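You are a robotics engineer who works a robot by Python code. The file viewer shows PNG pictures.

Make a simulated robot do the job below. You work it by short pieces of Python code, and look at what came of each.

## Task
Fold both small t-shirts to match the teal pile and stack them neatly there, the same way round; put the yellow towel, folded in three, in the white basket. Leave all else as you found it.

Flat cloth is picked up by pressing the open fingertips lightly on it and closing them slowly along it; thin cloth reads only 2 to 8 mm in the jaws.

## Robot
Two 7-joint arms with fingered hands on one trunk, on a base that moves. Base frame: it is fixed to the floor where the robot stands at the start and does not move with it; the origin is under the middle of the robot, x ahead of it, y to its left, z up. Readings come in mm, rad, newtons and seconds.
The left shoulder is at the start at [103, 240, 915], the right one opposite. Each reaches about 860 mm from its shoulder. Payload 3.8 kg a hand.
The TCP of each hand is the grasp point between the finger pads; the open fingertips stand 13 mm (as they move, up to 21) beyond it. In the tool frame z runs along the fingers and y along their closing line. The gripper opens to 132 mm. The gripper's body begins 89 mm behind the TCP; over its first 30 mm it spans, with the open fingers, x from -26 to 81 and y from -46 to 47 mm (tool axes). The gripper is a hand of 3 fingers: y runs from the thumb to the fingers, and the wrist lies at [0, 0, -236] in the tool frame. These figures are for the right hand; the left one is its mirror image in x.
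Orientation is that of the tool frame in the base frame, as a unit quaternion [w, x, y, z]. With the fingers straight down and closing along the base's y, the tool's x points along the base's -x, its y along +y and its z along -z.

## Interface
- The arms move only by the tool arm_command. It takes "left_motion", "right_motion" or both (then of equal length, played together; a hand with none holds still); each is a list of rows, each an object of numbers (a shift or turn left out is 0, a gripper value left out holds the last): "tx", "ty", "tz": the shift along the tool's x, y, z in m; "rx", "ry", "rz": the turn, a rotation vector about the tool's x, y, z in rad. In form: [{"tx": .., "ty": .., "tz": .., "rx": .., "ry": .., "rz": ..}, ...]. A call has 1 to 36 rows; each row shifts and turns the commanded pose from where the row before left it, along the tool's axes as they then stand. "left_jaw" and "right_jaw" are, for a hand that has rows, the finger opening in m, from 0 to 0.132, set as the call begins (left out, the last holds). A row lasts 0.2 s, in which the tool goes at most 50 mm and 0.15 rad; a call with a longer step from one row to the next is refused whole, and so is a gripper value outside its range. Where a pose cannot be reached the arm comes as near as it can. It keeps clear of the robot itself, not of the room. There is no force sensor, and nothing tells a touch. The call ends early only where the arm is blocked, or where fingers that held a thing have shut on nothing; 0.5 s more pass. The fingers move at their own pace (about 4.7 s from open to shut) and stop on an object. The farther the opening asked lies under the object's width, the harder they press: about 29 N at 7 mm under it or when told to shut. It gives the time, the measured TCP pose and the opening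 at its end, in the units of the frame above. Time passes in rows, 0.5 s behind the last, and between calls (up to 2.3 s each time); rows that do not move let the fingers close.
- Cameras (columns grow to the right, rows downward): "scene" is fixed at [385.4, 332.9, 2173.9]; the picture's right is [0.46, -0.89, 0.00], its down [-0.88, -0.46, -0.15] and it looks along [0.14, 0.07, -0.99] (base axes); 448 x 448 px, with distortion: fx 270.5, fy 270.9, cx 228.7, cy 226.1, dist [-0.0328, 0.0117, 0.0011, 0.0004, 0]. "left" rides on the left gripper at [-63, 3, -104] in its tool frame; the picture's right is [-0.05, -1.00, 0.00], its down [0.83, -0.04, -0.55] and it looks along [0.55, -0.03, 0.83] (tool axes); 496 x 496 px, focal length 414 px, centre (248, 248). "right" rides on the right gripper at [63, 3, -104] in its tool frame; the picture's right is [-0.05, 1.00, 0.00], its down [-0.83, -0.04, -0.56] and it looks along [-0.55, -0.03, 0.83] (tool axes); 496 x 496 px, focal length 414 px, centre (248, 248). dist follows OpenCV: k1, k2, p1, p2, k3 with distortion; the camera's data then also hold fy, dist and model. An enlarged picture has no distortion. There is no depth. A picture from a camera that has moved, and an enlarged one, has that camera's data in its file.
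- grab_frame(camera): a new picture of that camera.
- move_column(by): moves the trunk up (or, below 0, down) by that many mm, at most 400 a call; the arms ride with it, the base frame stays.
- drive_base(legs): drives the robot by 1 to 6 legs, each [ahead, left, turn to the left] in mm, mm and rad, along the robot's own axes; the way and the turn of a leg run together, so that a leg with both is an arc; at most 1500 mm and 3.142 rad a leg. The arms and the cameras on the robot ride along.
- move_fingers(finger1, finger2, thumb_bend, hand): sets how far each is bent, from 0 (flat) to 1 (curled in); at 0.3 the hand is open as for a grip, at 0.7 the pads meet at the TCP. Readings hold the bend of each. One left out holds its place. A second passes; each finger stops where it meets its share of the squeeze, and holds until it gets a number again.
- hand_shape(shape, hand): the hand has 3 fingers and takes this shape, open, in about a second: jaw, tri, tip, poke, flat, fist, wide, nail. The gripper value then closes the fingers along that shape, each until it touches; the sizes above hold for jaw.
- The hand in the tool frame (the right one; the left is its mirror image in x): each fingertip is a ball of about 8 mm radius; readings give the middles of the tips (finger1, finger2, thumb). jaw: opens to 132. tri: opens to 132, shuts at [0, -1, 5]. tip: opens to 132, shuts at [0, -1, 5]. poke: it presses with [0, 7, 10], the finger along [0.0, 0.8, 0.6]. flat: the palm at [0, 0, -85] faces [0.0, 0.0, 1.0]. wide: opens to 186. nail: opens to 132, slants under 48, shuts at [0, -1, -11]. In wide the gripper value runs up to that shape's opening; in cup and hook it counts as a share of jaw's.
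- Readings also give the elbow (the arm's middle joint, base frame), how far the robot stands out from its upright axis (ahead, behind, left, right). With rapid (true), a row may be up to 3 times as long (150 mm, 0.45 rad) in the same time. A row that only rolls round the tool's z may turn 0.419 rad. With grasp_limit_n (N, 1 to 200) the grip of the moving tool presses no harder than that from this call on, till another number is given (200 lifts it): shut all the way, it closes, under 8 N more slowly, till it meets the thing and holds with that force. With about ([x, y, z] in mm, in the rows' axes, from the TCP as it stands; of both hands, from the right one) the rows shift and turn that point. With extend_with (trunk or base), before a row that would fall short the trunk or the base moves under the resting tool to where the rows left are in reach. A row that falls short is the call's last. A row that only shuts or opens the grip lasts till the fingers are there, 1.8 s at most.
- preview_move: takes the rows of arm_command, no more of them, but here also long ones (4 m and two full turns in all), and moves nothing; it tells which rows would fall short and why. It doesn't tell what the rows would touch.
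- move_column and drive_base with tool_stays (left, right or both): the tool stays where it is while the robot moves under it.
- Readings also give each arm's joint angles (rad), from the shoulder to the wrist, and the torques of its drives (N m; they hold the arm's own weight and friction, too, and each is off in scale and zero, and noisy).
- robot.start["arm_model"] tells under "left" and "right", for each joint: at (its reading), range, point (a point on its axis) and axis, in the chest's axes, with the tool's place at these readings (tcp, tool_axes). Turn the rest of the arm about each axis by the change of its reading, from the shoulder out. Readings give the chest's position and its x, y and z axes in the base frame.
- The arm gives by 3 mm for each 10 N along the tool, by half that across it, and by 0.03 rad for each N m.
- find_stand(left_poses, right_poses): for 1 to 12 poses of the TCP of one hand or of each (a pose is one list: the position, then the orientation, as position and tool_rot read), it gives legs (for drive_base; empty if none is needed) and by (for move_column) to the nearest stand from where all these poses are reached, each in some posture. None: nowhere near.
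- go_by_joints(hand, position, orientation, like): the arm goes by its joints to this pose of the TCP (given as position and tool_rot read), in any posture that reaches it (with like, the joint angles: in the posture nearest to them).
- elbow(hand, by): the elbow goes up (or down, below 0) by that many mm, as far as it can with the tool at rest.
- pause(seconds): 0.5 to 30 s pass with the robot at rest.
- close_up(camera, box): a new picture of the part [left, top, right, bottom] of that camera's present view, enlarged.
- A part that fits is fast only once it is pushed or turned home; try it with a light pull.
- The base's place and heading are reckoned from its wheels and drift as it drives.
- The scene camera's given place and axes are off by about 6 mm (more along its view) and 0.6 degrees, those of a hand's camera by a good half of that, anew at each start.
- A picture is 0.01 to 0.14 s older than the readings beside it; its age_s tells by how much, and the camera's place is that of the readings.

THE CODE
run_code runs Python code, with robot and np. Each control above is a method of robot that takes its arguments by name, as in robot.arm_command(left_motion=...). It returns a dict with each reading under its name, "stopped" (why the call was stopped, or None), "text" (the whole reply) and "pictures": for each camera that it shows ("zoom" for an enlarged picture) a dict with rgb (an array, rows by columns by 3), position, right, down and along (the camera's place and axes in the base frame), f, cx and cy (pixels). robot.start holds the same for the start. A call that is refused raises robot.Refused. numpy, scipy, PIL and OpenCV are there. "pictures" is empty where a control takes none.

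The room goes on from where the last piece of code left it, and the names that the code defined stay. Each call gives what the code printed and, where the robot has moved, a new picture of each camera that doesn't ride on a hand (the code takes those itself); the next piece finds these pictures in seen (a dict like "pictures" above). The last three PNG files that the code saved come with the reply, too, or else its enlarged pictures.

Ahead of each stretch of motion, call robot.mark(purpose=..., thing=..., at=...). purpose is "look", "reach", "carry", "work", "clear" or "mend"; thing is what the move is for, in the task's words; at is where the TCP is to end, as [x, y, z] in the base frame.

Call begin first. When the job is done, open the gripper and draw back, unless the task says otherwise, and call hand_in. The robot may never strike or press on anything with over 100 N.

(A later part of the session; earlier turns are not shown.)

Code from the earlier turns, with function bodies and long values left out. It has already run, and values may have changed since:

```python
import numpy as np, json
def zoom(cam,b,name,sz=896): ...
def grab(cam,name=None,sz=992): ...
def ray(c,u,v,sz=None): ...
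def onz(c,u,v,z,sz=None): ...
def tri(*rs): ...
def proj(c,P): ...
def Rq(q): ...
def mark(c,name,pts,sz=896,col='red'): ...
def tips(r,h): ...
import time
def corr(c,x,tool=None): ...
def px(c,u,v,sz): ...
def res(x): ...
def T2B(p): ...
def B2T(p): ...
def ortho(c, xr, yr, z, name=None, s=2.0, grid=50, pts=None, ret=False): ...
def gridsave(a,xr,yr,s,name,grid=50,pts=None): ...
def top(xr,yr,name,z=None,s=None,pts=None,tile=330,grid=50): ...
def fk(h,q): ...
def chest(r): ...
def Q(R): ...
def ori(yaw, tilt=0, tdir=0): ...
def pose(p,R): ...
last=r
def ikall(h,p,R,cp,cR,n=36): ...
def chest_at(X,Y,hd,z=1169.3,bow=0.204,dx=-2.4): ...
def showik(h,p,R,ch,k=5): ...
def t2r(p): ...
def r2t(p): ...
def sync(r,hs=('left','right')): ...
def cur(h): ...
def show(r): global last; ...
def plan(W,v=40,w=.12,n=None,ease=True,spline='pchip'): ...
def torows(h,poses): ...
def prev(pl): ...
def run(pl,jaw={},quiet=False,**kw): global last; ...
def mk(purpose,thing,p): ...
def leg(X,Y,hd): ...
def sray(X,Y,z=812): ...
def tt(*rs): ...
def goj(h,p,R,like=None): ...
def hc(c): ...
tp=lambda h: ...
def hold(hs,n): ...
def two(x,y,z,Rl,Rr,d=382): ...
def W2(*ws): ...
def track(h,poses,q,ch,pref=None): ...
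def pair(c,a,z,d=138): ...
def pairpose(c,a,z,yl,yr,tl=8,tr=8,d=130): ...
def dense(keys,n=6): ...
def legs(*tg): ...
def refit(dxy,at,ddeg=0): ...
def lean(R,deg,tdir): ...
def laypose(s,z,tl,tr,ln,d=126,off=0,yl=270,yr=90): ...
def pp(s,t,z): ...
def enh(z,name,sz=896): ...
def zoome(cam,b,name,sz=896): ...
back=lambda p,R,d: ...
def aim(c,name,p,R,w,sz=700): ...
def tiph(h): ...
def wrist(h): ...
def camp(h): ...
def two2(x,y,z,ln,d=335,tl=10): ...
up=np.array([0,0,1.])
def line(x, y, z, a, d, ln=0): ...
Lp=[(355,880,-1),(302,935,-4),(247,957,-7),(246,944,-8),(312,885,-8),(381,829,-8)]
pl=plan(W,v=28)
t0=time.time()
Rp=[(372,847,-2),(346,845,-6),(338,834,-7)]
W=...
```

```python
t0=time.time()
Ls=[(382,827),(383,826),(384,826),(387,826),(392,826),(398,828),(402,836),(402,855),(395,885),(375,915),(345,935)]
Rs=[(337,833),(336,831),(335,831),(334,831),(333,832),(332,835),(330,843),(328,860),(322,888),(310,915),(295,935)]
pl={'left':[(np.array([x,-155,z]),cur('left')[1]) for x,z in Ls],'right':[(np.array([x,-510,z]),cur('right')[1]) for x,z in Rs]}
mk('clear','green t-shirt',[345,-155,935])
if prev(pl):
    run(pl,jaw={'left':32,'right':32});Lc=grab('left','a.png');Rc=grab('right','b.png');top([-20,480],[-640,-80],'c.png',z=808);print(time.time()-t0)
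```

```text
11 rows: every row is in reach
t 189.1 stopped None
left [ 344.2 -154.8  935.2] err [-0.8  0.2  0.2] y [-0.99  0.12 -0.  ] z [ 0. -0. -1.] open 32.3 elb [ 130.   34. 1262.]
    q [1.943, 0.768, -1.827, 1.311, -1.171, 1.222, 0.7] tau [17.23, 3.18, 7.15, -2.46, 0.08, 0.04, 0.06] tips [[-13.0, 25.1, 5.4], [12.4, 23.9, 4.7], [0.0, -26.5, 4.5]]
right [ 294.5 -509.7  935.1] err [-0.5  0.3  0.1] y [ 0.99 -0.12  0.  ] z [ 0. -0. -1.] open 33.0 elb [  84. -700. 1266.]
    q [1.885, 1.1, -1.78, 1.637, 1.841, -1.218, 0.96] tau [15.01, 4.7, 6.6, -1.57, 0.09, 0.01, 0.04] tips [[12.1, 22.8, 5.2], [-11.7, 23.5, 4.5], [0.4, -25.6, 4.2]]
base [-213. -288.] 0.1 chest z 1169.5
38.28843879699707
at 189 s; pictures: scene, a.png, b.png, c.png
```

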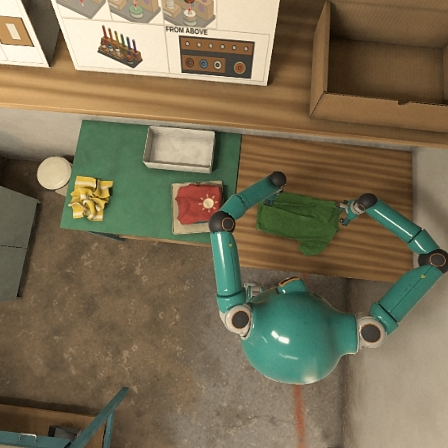

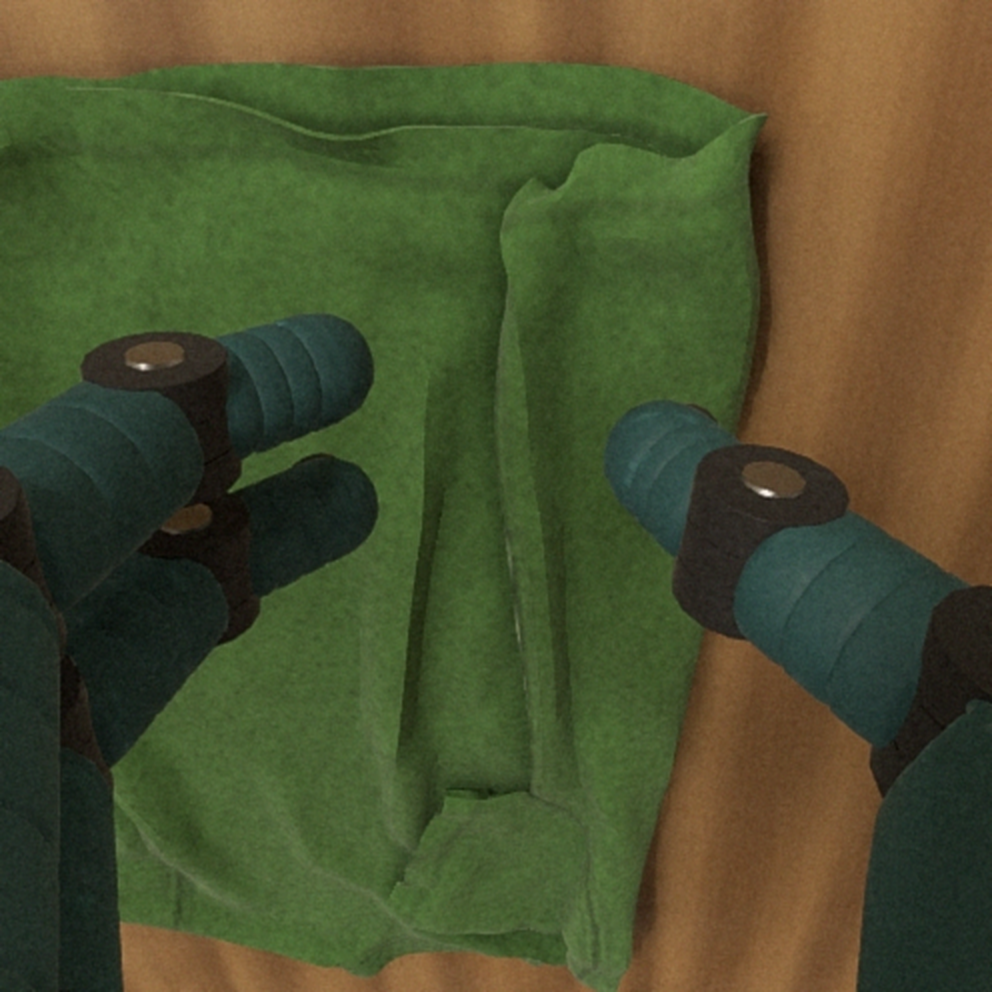

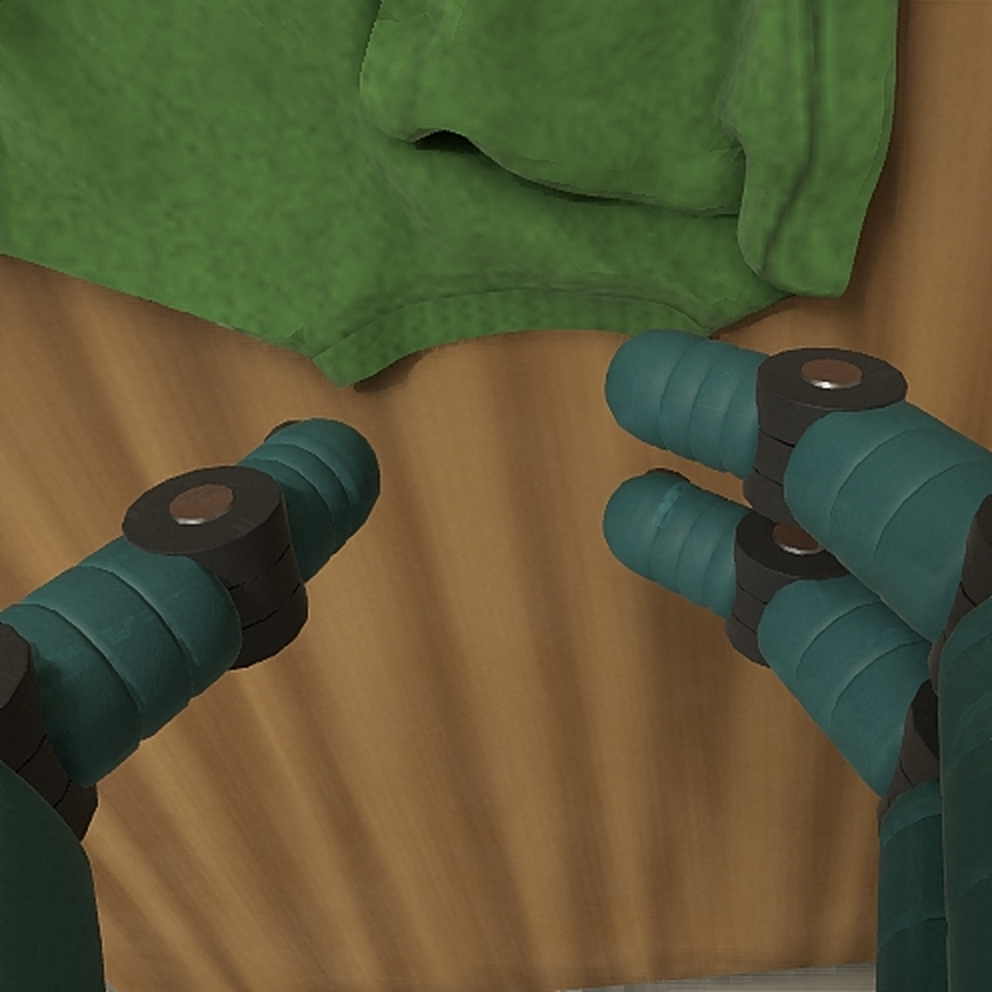

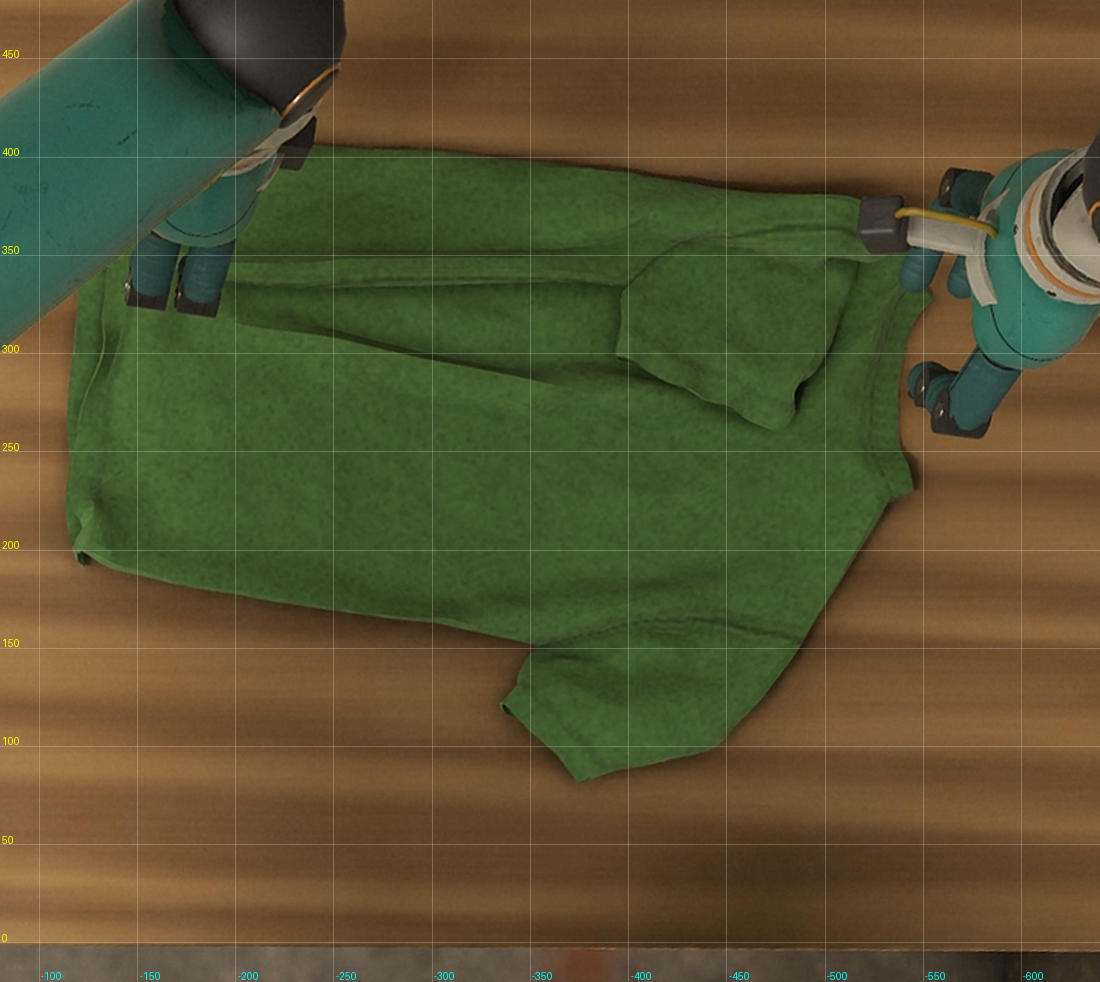

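```python
t0=time.time()
Rh=hc(Rc);print('collar tip',B2T(onz(Rh,347,387,810,992)).round(),'scene (231,-546)')
Rl=ori(166);Rr=ori(8)
pL=np.array([198,-172,813.]);pR=np.array([111,-420,815.])
W={'left':[(pL+[20,0,95],Rl),(pL+50*up,Rl)],'right':[(pR+[40,-20,100],Rr),(pR+52*up,Rr)]}
pl=plan(W,v=40,w=.14);mk('reach','green t-shirt',pR)
if prev(pl):
    run(pl,jaw={'left':28,'right':34});Lc=grab('left');Rc=grab('right');Lh,Rh=hc(Lc),hc(Rc)
    aim(Lh,'a.png',pL+[0,0,3],Rl,28,992);aim(Rh,'b.png',pR+[0,0,3],Rr,34,992);print(time.time()-t0)
```

```text
collar tip [ 241. -550.  810.] scene (231,-546)
8 rows: every row is in reach
t 191.2 stopped None
left [ 197.2 -172.2  863.3] err [-0.8 -0.2  0.3] y [-0.97  0.25 -0.  ] z [ 0. -0. -1.] open 27.9 elb [ 119.   64. 1266.]
    q [1.943, 0.86, -1.948, 1.936, -1.464, 0.967, 1.124] tau [14.6, 2.04, 7.06, -1.27, 0.08, 0.04, -0.09] tips [[-11.4, 21.8, 5.2], [12.0, 22.1, 5.4], [-0.8, -22.4, 3.1]]
right [ 110.8 -419.2  867.9] err [-0.2  0.8  0.9] y [ 0.99  0.14 -0.  ] z [-0.  0. -1.] open 35.6 elb [ 101. -680. 1250.]
    q [1.843, 1.007, -1.841, 2.281, 1.456, -1.072, 1.508] tau [12.65, 3.74, 5.75, 0.82, 0.08, 0.14, 0.07] tips [[12.5, 24.6, 5.3], [-11.9, 25.3, 5.2], [0.4, -25.6, 4.2]]
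base [-213. -288.] 0.1 chest z 1170.0
6.257955074310303
at 191 s; pictures: scene, a.png, b.png
```

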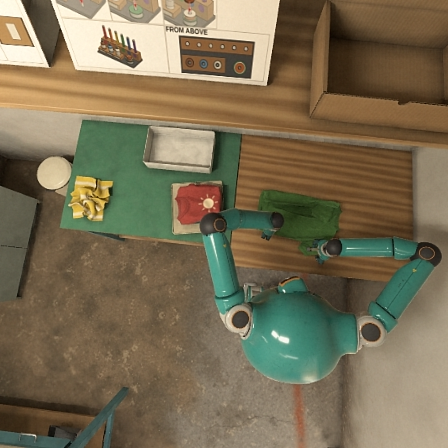

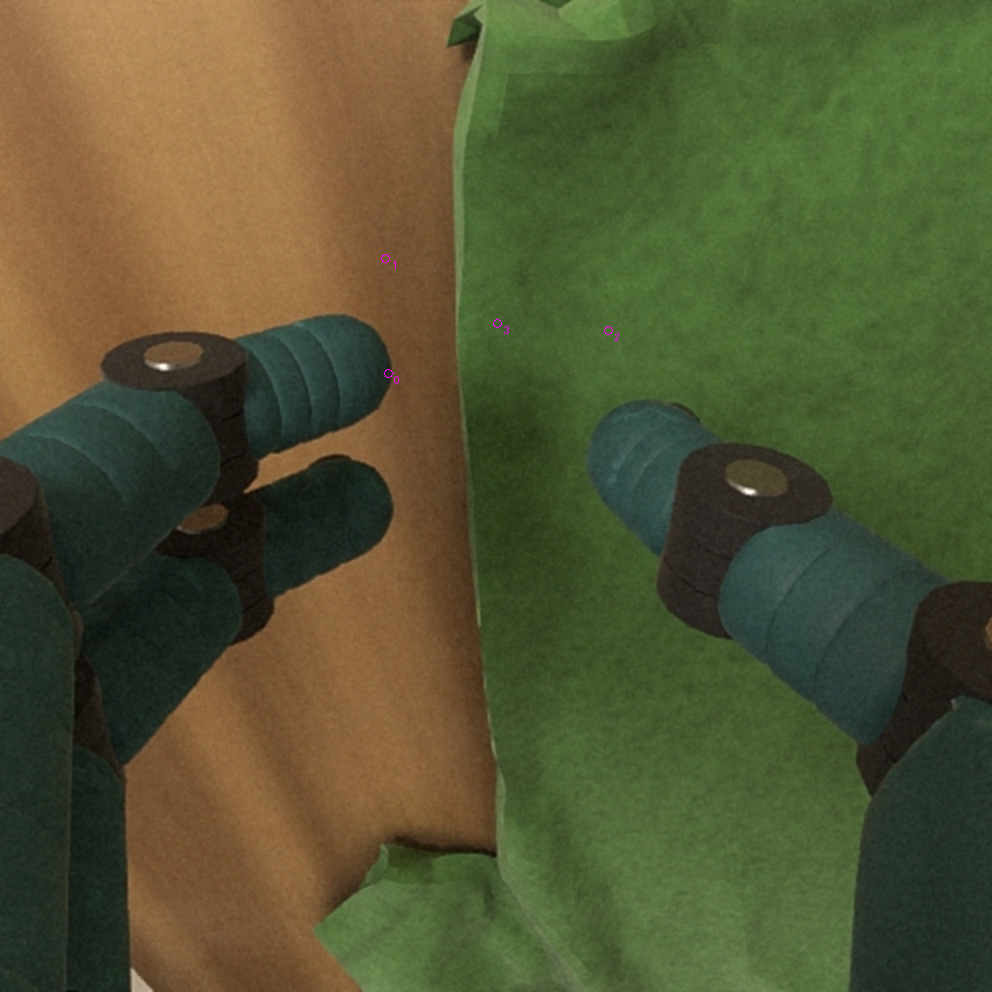

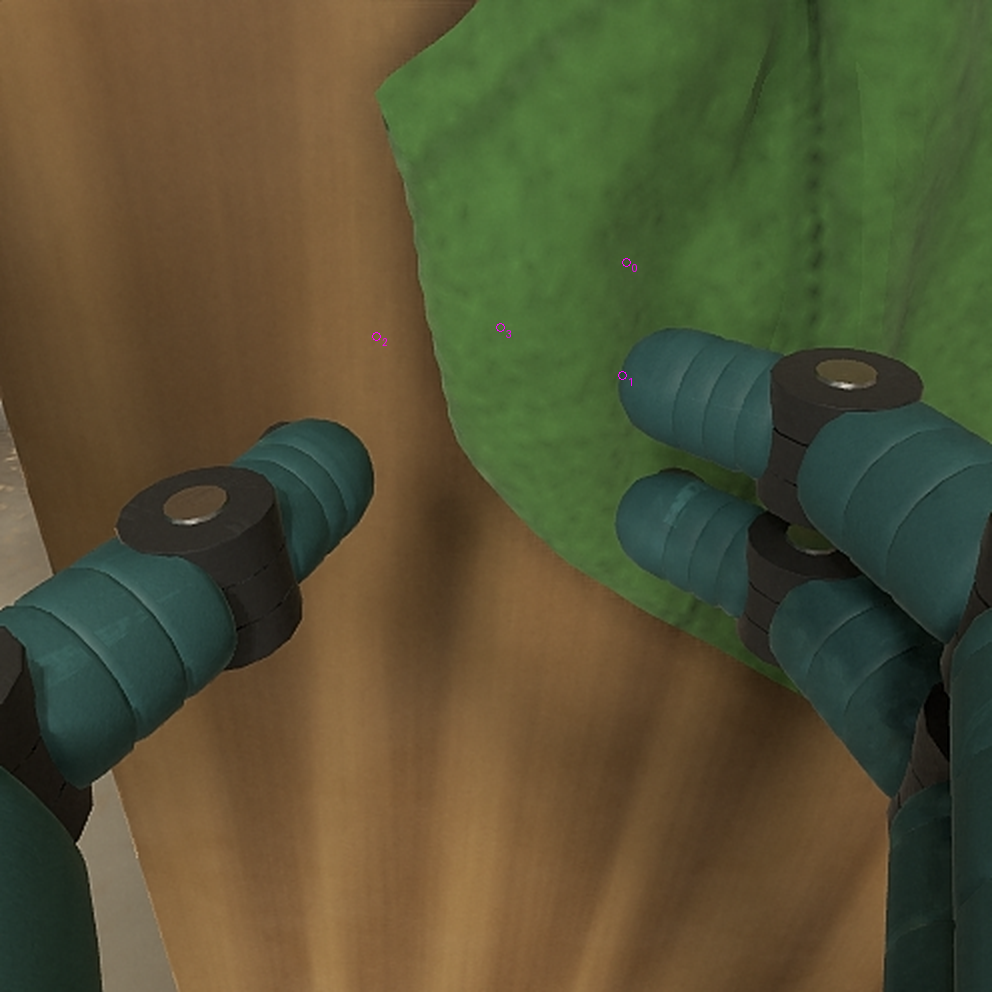

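```python
import inspect
print(cur('left'),cur('right'))
im=top((0,520),(-700,50),'t1.png',z=808)
```

```text
(array([ 198., -172.,  863.]), Rotation.from_matrix(array([[-0.2419219 , -0.97029573,  0.        ],
                            [-0.97029573,  0.2419219 ,  0.        ],
                            [-0.        ,  0.        , -1.        ]]))) (array([ 111., -420.,  867.]), Rotation.from_matrix(array([[-0.1391731 ,  0.99026807,  0.        ],
                            [ 0.99026807,  0.1391731 ,  0.        ],
                            [ 0.        ,  0.        , -1.        ]])))
at 191 s; pictures: t1.png
```

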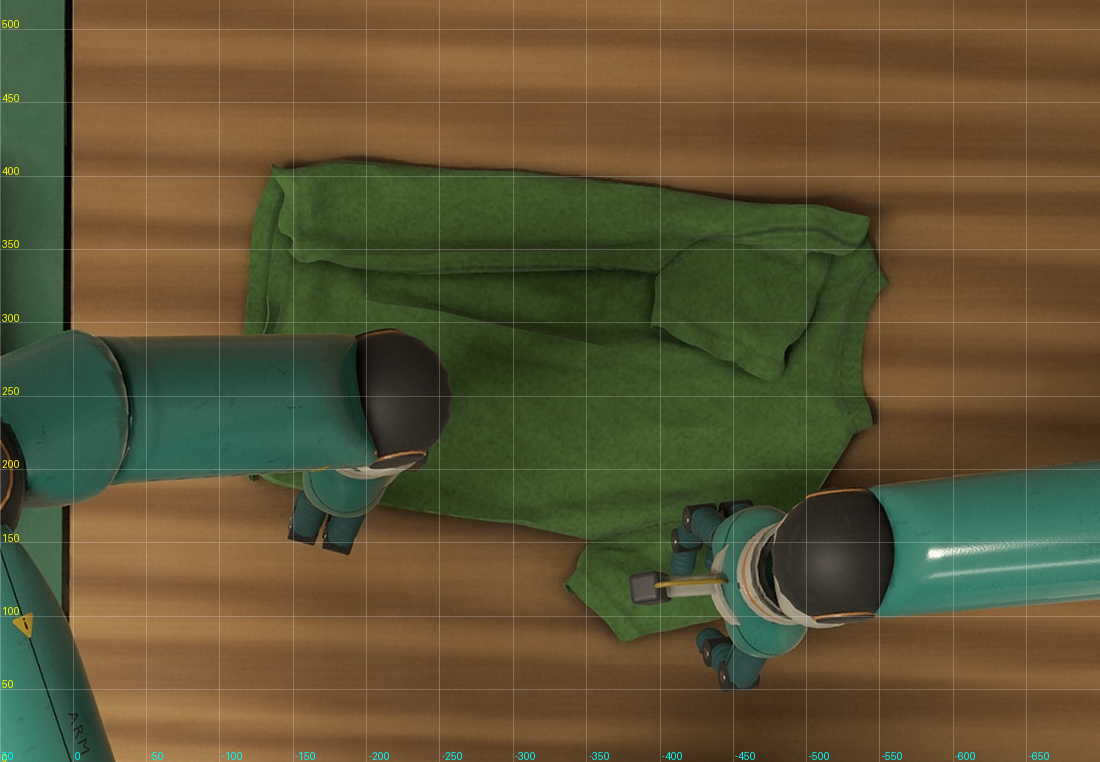

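```python
pL=np.array([204,-174,813.]); pR=np.array([115,-420,815.])
a=aim('left','aL.png',pL,Rl,28,sz=900)
b=aim('right','aR.png',pR,Rr,34,sz=900)
print(last.keys())
print(last['text'][:2500])
```

```text
Traceback (most recent call last):
  File "code80", line 2, in <module>
    a=aim('left','aL.png',pL,Rl,28,sz=900)
  File "code59", line 4, in aim
    y=w/2+8;mark(c,name,T2B(p+R.apply([[12,y,5],[-12,y,5],[0,-y,4],[0,0,5]])),sz,col='magenta')
            ~~~~^^^^^^^^^^^^^^^^^^^^^^^^^^^^^^^^^^^^^^^^^^^^^^^^^^^^^^^^^^^^^^^^^^^^^^^^^^^^^^^
  File "code6", line 15, in mark
    im=Image.fromarray(c['rgb']).resize((sz,int(sz*c['rgb'].shape[0]/c['rgb'].shape[1])),Image.LANCZOS);d=ImageDraw.Draw(im);s=sz/c['rgb'].shape[1]
                       ~^^^^^^^
TypeError: string indices must be integers, not 'str'
at 191 s; pictures: none, as the robot has not moved
```

```python
cL=grab('left'); cR=grab('right')
print(type(cL), cL.keys() if hasattr(cL,'keys') else None)
a=aim(cL,'aL.png',pL,Rl,28,sz=900)
b=aim(cR,'aR.png',pR,Rr,34,sz=900)
print(last.keys())
print(last['text'][:2500])
```

```text
<class 'dict'> dict_keys(['position', 'right', 'down', 'along', 'f', 'cx', 'cy', 'age_s', 'rgb'])
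dict_keys(['stopped', 'text', 'clock', 'left_position', 'left_tool_rot', 'left_opening', 'left_shape', 'left_bend', 'left_fingertips', 'left_joint angles', 'left_joint torques', 'left_elbow', 'right_position', 'right_tool_rot', 'right_opening', 'right_shape', 'right_bend', 'right_fingertips', 'right_joint angles', 'right_joint torques', 'right_elbow', "left joints allow a turn about the tool's z of", "right joints allow a turn about the tool's z of", 'trunk travel left (down, up)', 'robot x, y, heading', 'stands out', 'chest position', 'chest axes', 'pictures'])
clock: 191.2
left_position: [654.3, 267.9, 863.3]
left_tool_rot: [-0.001, 0.754, -0.657, 0.001]
left_opening: 27.9
left_shape: jaw
left_bend: [0.61, 0.61, 0.62]
left_fingertips: [[-11.4, 21.8, 5.2], [12.0, 22.1, 5.4], [-0.8, -22.4, 3.1]]
left_joint angles: [1.943, 0.86, -1.948, 1.936, -1.464, 0.967, 1.124]
left_joint torques: [14.6, 2.04, 7.06, -1.27, 0.08, 0.04, -0.09]
left_elbow: [493.0, 457.0, 1266.2]
right_position: [666.9, 6.5, 867.9]
right_tool_rot: [-0.001, 0.501, 0.865, -0.001]
right_opening: 35.6
right_shape: jaw
right_bend: [0.6, 0.6, 0.59]
right_fingertips: [[12.5, 24.6, 5.3], [-11.9, 25.3, 5.2], [0.4, -25.6, 4.2]]
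right_joint angles: [1.843, 1.007, -1.841, 2.281, 1.456, -1.072, 1.508]
right_joint torques: [12.65, 3.74, 5.75, 0.82, 0.08, 0.14, 0.07]
right_elbow: [756.0, -238.8, 1249.8]
left joints allow a turn about the tool's z of: [4.014, -1.92]
right joints allow a turn about the tool's z of: [1.396, -4.538]
trunk travel left (down, up): [-465.0, 17.0]
robot x, y, heading: [317.3, 6.2, 0.386]
stands out: [470.0, 280.0, 420.0, 470.0]
chest position: [312.5, 7.5, 1170.0]
chest axes: [[0.9078, 0.3697, -0.1979], [-0.3772, 0.9262, -0.0001], [0.1833, 0.0748, 0.9802]]
at 191 s; pictures: aL.png, aR.png
```

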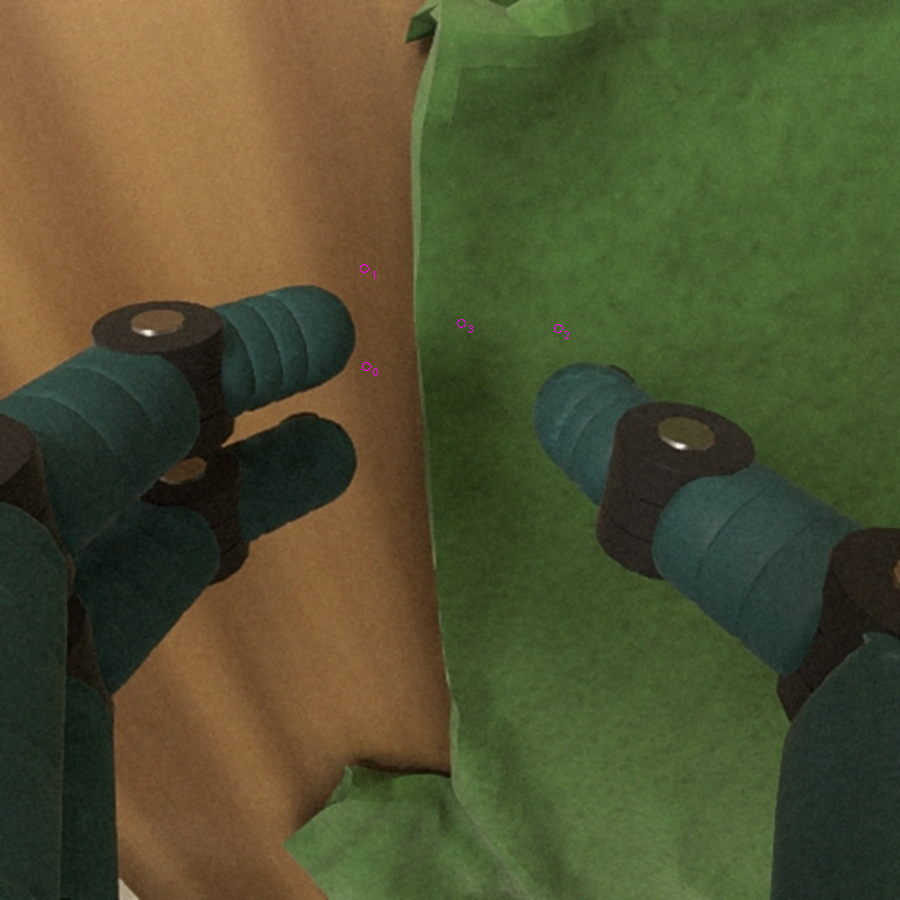

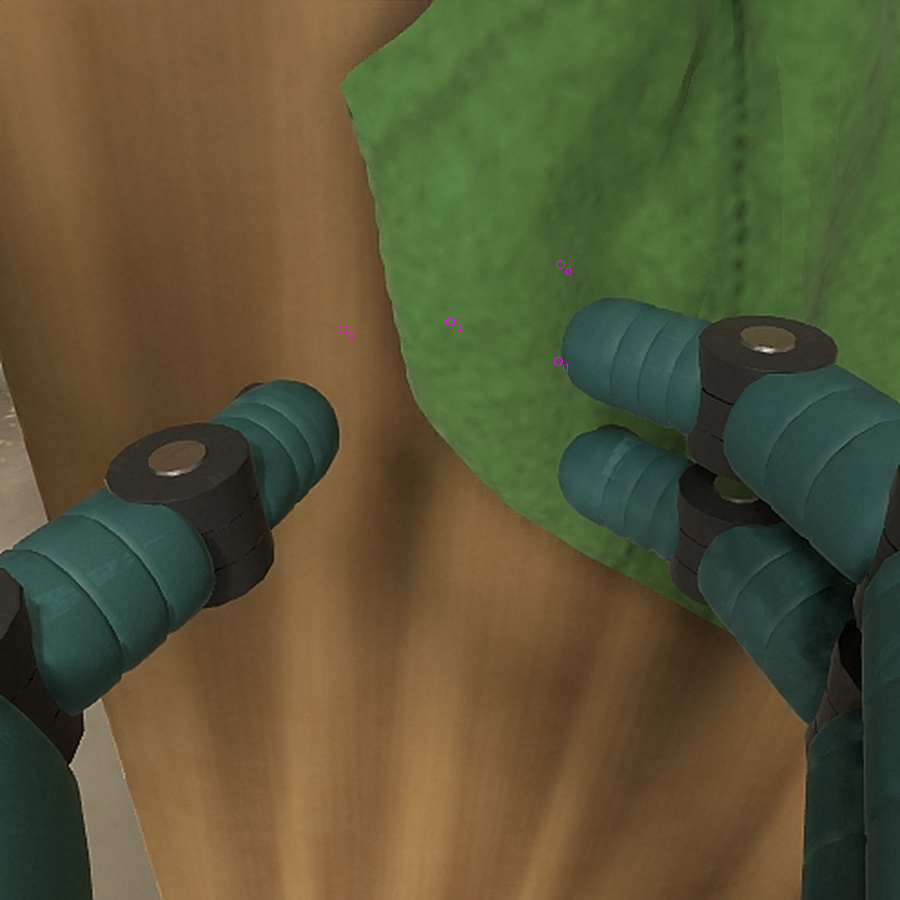

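```python
pL=np.array([206,-174,813.5]); pR=np.array([117,-418,815.5])
mk('reach','green t-shirt near side',pL)
pl=plan(W2(((pL+14*up,Rl),(pR+14*up,Rr)),((pL,Rl),(pR,Rr))),v=20)
print(prev(pl))
r=run(pl)
```

```text
5 rows: every row is in reach
True
t 192.6 stopped None
left [ 206.5 -174.1  816. ] err [ 0.5 -0.1  2.5] y [-0.97  0.24 -0.01] z [ 0.01 -0.   -1.  ] open 28.1 elb [ 130.   53. 1232.]
    q [1.857, 0.796, -1.972, 1.855, -1.543, 0.915, 1.136] tau [12.42, 1.94, 4.66, 0.33, 0.09, -0.09, 0.01] tips [[-11.4, 21.8, 5.2], [12.0, 22.1, 5.4], [0.1, -21.4, 3.7]]
right [ 117.7 -417.3  818.1] err [0.7 0.7 2.6] y [0.99 0.14 0.  ] z [ 0. -0. -1.] open 35.8 elb [ 115. -668. 1217.]
    q [1.761, 0.934, -1.899, 2.204, 1.333, -1.014, 1.538] tau [11.22, 3.56, 3.93, 1.87, 0.18, 0.29, -0.04] tips [[12.2, 24.8, 4.0], [-11.9, 25.3, 5.2], [0.4, -25.6, 4.2]]
base [-213. -288.] 0.1 chest z 1169.2
at 193 s; pictures: scene
```

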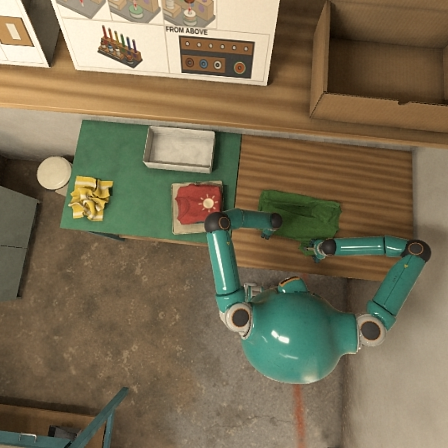

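```python
r=run(hold(['left','right'],1),jaw={'left':0,'right':0})
cL=grab('left','aL.png',800); cR=grab('right','aR.png',800)
im=top((0,520),(-700,50),'t1.png',z=808)
```

```text
t 195.1 stopped None
left [ 206.6 -174.4  816. ] err [ 0.6 -0.4  2.5] y [-0.97  0.25 -0.01] z [ 0.01 -0.   -1.  ] open 0.0 elb [ 130.   53. 1232.]
    q [1.859, 0.796, -1.97, 1.855, -1.543, 0.915, 1.136] tau [12.59, 2.16, 4.74, 0.03, 0.09, 0.06, -0.05] tips [[-11.4, 2.6, 4.6], [12.3, 2.6, 4.5], [0.0, -9.7, 2.9]]
right [ 118.2 -417.2  818.6] err [1.2 0.8 3.1] y [0.99 0.14 0.01] z [ 0.  0. -1.] open 0.0 elb [ 114. -669. 1217.]
    q [1.763, 0.935, -1.899, 2.208, 1.332, -1.016, 1.532] tau [11.13, 2.96, 3.85, 1.0, 0.29, -0.07, 0.07] tips [[12.0, 7.7, 4.1], [-11.9, 6.2, 5.3], [-0.2, -6.8, 3.7]]
base [-213. -288.] 0.1 chest z 1168.9
at 195 s; pictures: scene, aL.png, aR.png, t1.png
```

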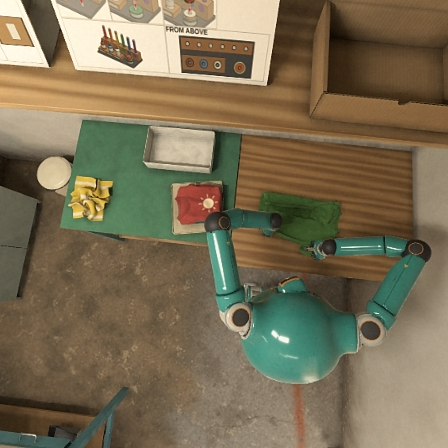

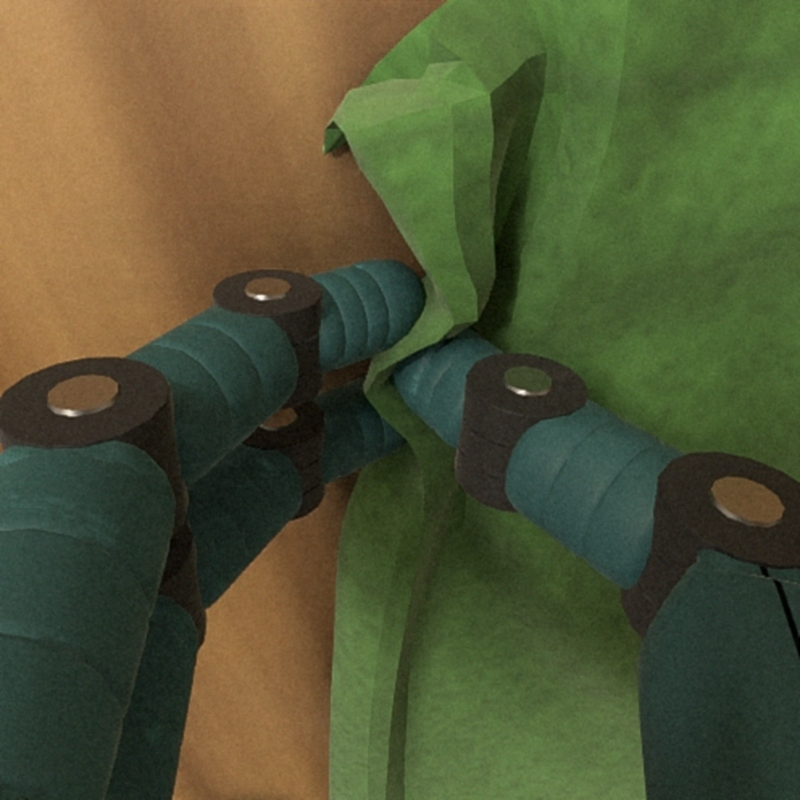

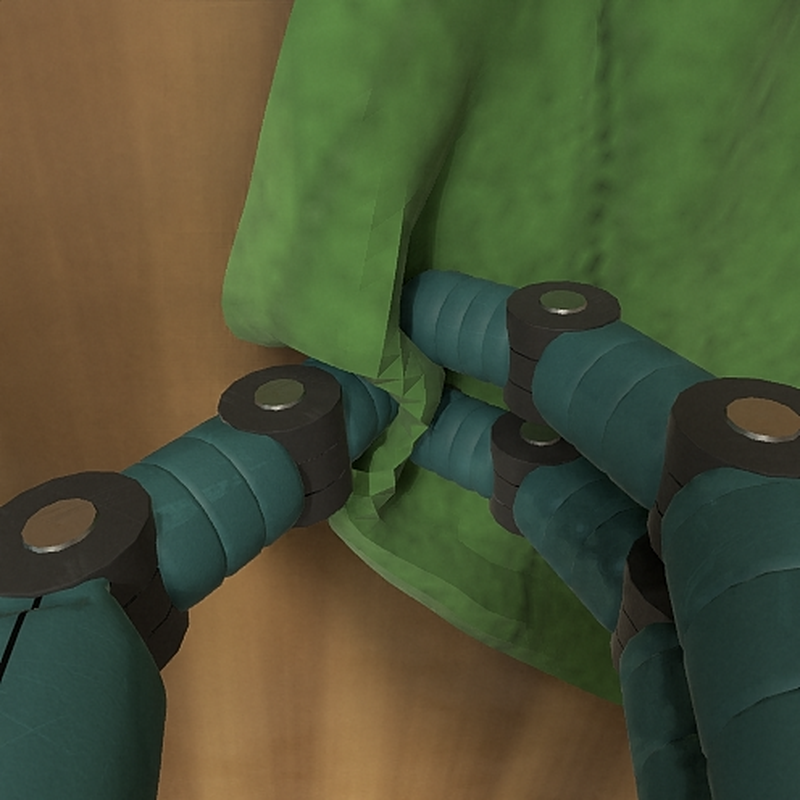

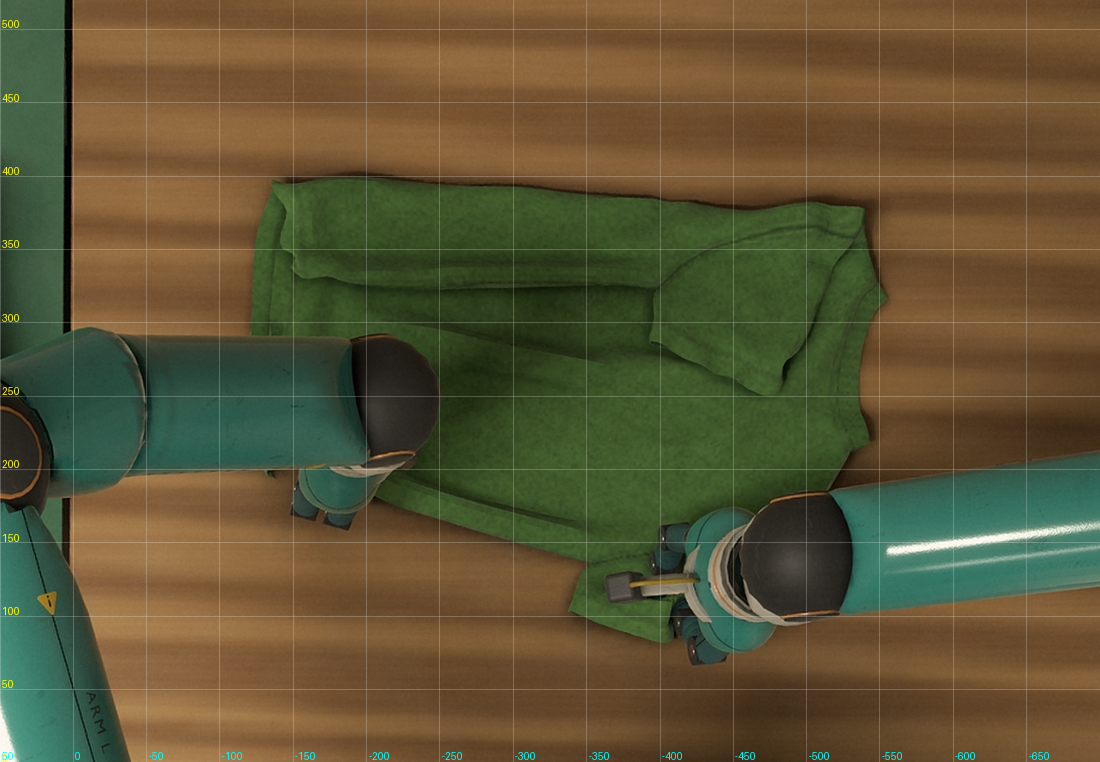

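```python
p0L=np.array([206,-174,816.]);p0R=np.array([118,-417,818.])
p1L=np.array([265,-180,831.]);p1R=np.array([300,-436,838.])
ws=[]
for th in [35,70,105,140,180]:
    f=(1-np.cos(np.radians(th)))/2; s=np.sin(np.radians(th))
    f=0.5*f+0.5*th/180
    a=p0L+(p1L-p0L)*f+up*26*s; b=p0R+(p1R-p0R)*f+up*68*s
    ws.append(((a,ori(166+17*f,15*f,180)),(b,ori(8-25*f,15*f,180))))
    print(a.round(),b.round(),np.linalg.norm(a-b).round())
pl=plan(W2(*ws),v=22)
if prev(pl):
    mk('work','green t-shirt: fold the near side in',p1R)
    r=run(pl)
    cL=grab('left','aL.png',800); cR=grab('right','aR.png',800)
    im=top((0,520),(-700,50),'t1.png',z=808)
```

```text
[ 214. -175.  833.] [ 144. -420.  860.] 256.0
[ 227. -176.  846.] [ 183. -424.  889.] 255.0
[ 242. -178.  850.] [ 228. -429.  896.] 255.0
[ 255. -179.  845.] [ 269. -433.  878.] 256.0
[ 265. -180.  831.] [ 300. -436.  838.] 258.0
14 rows: every row is in reach
t 198.4 stopped None
left [ 264.9 -180.2  831.8] err [-0.1 -0.2  0.8] y [-0.97 -0.05  0.25] z [-0.25  0.   -0.97] open 0.0 elb [ 143.   15. 1197.]
    q [1.766, 0.648, -1.841, 1.295, -1.094, 1.234, 0.885] tau [16.62, 3.23, 6.27, -1.45, 0.05, 0.04, 0.03] tips [[-11.4, 2.6, 4.6], [11.1, 1.9, 4.9], [0.0, -7.5, 3.6]]
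right [ 300.  -435.1  839.7] err [0.  0.9 1.7] y [ 0.92 -0.29 -0.25] z [-0.26 -0.   -0.97] open 0.0 elb [ 141. -601. 1183.]
    q [1.702, 0.689, -1.754, 1.148, 2.002, -1.347, 0.991] tau [17.68, 5.95, 5.11, -0.52, -0.06, 0.0, 0.11] tips [[12.0, 7.7, 4.1], [-12.5, 5.0, 5.3], [-0.2, -6.8, 3.7]]
base [-213. -288.] 0.1 chest z 1170.0
at 198 s; pictures: scene, aL.png, aR.png, t1.png
```

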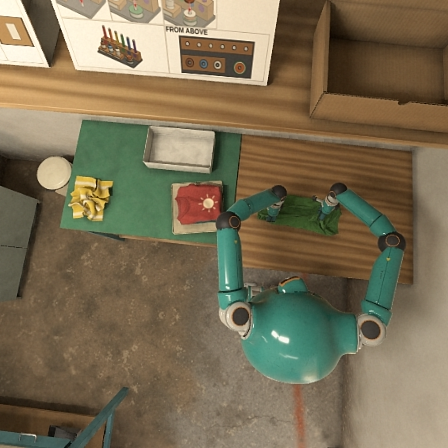

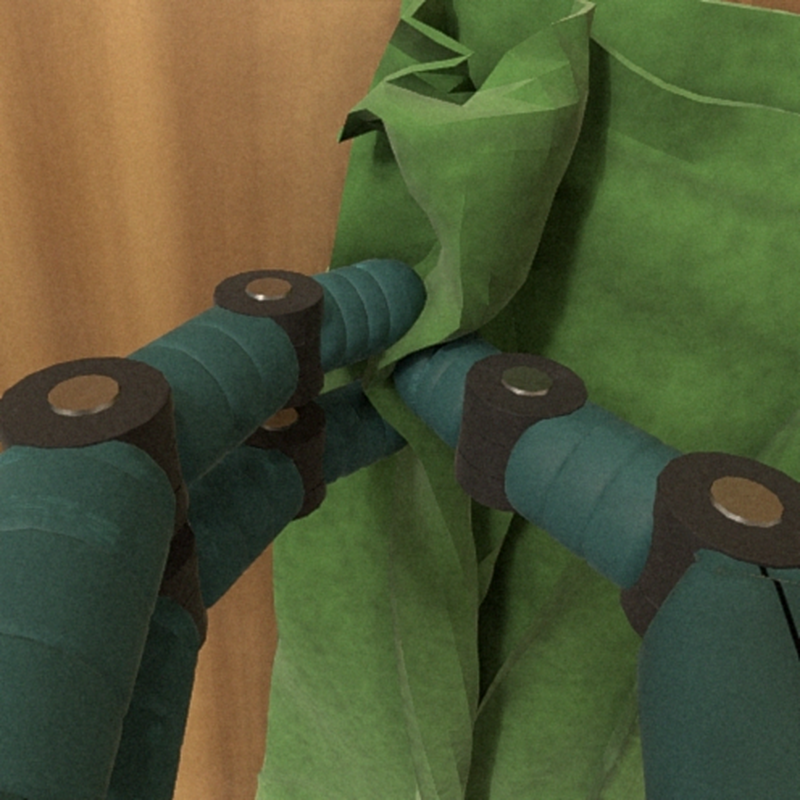

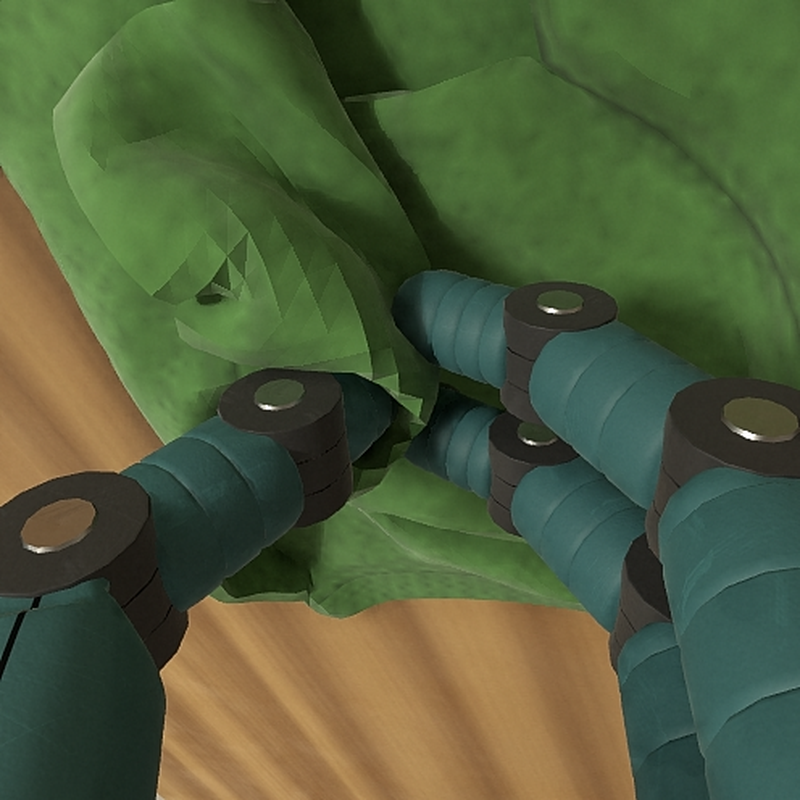

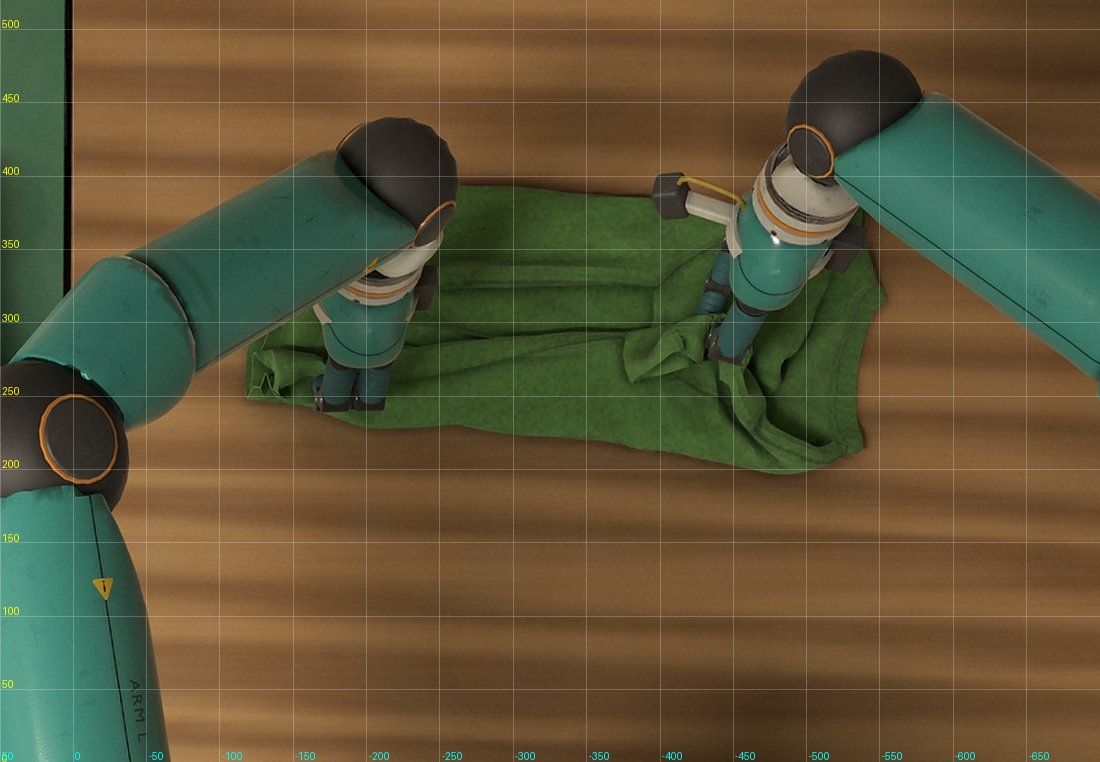

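```python
am=robot.start['arm_model']
for h in ['left','right']:
    print(h, {k:(v if k!='joints' else None) for k,v in am[h].items()} if isinstance(am[h],dict) else am[h])
    if isinstance(am[h],dict) and 'joints' in am[h]:
        for j in am[h]['joints']: print(j)
print(robot.start['chest position'],robot.start['chest axes'],robot.start['trunk travel left (down, up)'])
print(last['chest position'],last['chest axes'],last['robot x, y, heading'])
import dis
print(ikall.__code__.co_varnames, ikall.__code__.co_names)
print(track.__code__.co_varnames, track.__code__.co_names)
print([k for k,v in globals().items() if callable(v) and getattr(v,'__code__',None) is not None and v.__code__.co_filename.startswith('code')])
```

```text
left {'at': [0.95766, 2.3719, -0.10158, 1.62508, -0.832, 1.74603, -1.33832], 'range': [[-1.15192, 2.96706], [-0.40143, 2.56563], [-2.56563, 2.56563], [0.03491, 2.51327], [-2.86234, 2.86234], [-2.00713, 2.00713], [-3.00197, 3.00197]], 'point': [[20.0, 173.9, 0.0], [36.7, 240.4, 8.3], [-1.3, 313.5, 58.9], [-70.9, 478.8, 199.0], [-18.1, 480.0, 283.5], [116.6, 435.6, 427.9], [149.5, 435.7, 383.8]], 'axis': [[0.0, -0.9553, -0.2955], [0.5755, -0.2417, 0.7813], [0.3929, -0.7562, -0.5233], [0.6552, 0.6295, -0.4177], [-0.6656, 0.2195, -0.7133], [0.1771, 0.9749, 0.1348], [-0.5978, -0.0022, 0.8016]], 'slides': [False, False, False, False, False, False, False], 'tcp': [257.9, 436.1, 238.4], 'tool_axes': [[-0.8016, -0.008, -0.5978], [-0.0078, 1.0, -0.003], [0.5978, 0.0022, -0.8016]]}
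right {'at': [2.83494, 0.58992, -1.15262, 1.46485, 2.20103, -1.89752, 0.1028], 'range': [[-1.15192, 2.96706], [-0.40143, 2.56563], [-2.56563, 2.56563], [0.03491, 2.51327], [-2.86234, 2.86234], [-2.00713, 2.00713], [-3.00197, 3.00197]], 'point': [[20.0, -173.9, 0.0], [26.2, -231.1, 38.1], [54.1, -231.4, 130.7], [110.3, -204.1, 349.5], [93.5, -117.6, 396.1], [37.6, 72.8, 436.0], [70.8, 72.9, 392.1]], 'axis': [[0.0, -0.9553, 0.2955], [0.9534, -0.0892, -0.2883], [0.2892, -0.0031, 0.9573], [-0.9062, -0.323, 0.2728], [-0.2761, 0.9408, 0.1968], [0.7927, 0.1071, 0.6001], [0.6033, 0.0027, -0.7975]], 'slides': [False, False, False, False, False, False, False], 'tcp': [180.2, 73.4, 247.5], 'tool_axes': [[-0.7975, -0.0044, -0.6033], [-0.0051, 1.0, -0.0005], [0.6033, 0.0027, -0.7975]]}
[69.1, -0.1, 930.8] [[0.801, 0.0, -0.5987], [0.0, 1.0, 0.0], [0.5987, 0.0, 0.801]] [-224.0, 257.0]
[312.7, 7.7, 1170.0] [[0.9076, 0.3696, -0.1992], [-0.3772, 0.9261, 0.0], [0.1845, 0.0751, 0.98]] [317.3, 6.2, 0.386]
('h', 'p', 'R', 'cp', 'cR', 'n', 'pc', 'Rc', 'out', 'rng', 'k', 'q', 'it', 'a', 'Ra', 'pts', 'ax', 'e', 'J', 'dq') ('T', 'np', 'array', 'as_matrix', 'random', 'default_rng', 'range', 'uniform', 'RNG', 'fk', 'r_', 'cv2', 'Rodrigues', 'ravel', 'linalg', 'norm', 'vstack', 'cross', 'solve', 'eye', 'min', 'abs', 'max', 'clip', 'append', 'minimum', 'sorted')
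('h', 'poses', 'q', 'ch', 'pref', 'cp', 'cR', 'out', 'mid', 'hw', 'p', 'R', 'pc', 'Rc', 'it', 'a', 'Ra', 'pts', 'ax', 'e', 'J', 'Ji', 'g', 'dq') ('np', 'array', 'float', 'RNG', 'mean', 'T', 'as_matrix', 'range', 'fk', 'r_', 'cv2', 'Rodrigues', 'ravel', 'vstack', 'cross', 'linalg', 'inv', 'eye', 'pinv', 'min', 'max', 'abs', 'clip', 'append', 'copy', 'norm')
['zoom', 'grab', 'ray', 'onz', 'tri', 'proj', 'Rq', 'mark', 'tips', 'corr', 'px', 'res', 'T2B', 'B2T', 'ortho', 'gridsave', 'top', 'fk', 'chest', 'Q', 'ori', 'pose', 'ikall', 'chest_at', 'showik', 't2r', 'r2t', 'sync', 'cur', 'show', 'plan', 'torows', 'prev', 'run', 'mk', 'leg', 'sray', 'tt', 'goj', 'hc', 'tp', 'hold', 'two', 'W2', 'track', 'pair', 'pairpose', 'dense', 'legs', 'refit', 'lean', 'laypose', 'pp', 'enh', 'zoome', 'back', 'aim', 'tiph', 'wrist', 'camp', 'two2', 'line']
at 198 s; pictures: none, as the robot has not moved
```

```python
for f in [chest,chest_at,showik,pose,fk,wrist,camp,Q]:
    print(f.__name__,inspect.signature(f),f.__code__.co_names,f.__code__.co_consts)
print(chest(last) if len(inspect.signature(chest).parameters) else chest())
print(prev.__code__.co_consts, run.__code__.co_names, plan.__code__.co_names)
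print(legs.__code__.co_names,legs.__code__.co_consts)
```

```text
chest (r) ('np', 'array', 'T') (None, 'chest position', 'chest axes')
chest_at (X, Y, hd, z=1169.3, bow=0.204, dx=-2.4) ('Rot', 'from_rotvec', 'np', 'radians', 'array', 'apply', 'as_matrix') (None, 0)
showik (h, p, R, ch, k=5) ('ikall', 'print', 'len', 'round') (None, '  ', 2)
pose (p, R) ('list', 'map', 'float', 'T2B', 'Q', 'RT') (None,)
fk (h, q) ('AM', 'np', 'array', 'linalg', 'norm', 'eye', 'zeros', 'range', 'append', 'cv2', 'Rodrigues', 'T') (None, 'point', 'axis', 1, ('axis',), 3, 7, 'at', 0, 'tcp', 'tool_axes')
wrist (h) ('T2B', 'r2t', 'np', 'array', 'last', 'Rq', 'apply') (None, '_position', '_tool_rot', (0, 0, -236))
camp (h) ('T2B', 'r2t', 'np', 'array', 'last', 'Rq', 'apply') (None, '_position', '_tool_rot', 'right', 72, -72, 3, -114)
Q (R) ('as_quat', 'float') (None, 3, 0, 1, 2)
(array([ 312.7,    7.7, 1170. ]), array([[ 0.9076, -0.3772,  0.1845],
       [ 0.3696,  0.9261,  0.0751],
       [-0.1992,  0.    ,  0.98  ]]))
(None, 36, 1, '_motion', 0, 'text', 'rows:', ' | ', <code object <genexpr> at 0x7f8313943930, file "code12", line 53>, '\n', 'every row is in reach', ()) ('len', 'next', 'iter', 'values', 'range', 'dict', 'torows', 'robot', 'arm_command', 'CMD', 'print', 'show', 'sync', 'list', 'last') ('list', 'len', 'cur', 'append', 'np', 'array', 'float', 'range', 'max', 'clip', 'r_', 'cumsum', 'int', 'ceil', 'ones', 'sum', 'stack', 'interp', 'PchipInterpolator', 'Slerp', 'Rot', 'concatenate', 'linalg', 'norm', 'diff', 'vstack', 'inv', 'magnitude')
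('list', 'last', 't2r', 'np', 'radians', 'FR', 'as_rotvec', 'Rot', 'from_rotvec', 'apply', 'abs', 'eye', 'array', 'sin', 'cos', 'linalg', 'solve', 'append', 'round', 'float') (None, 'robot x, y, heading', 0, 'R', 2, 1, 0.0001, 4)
at 198 s; pictures: none, as the robot has not moved
```

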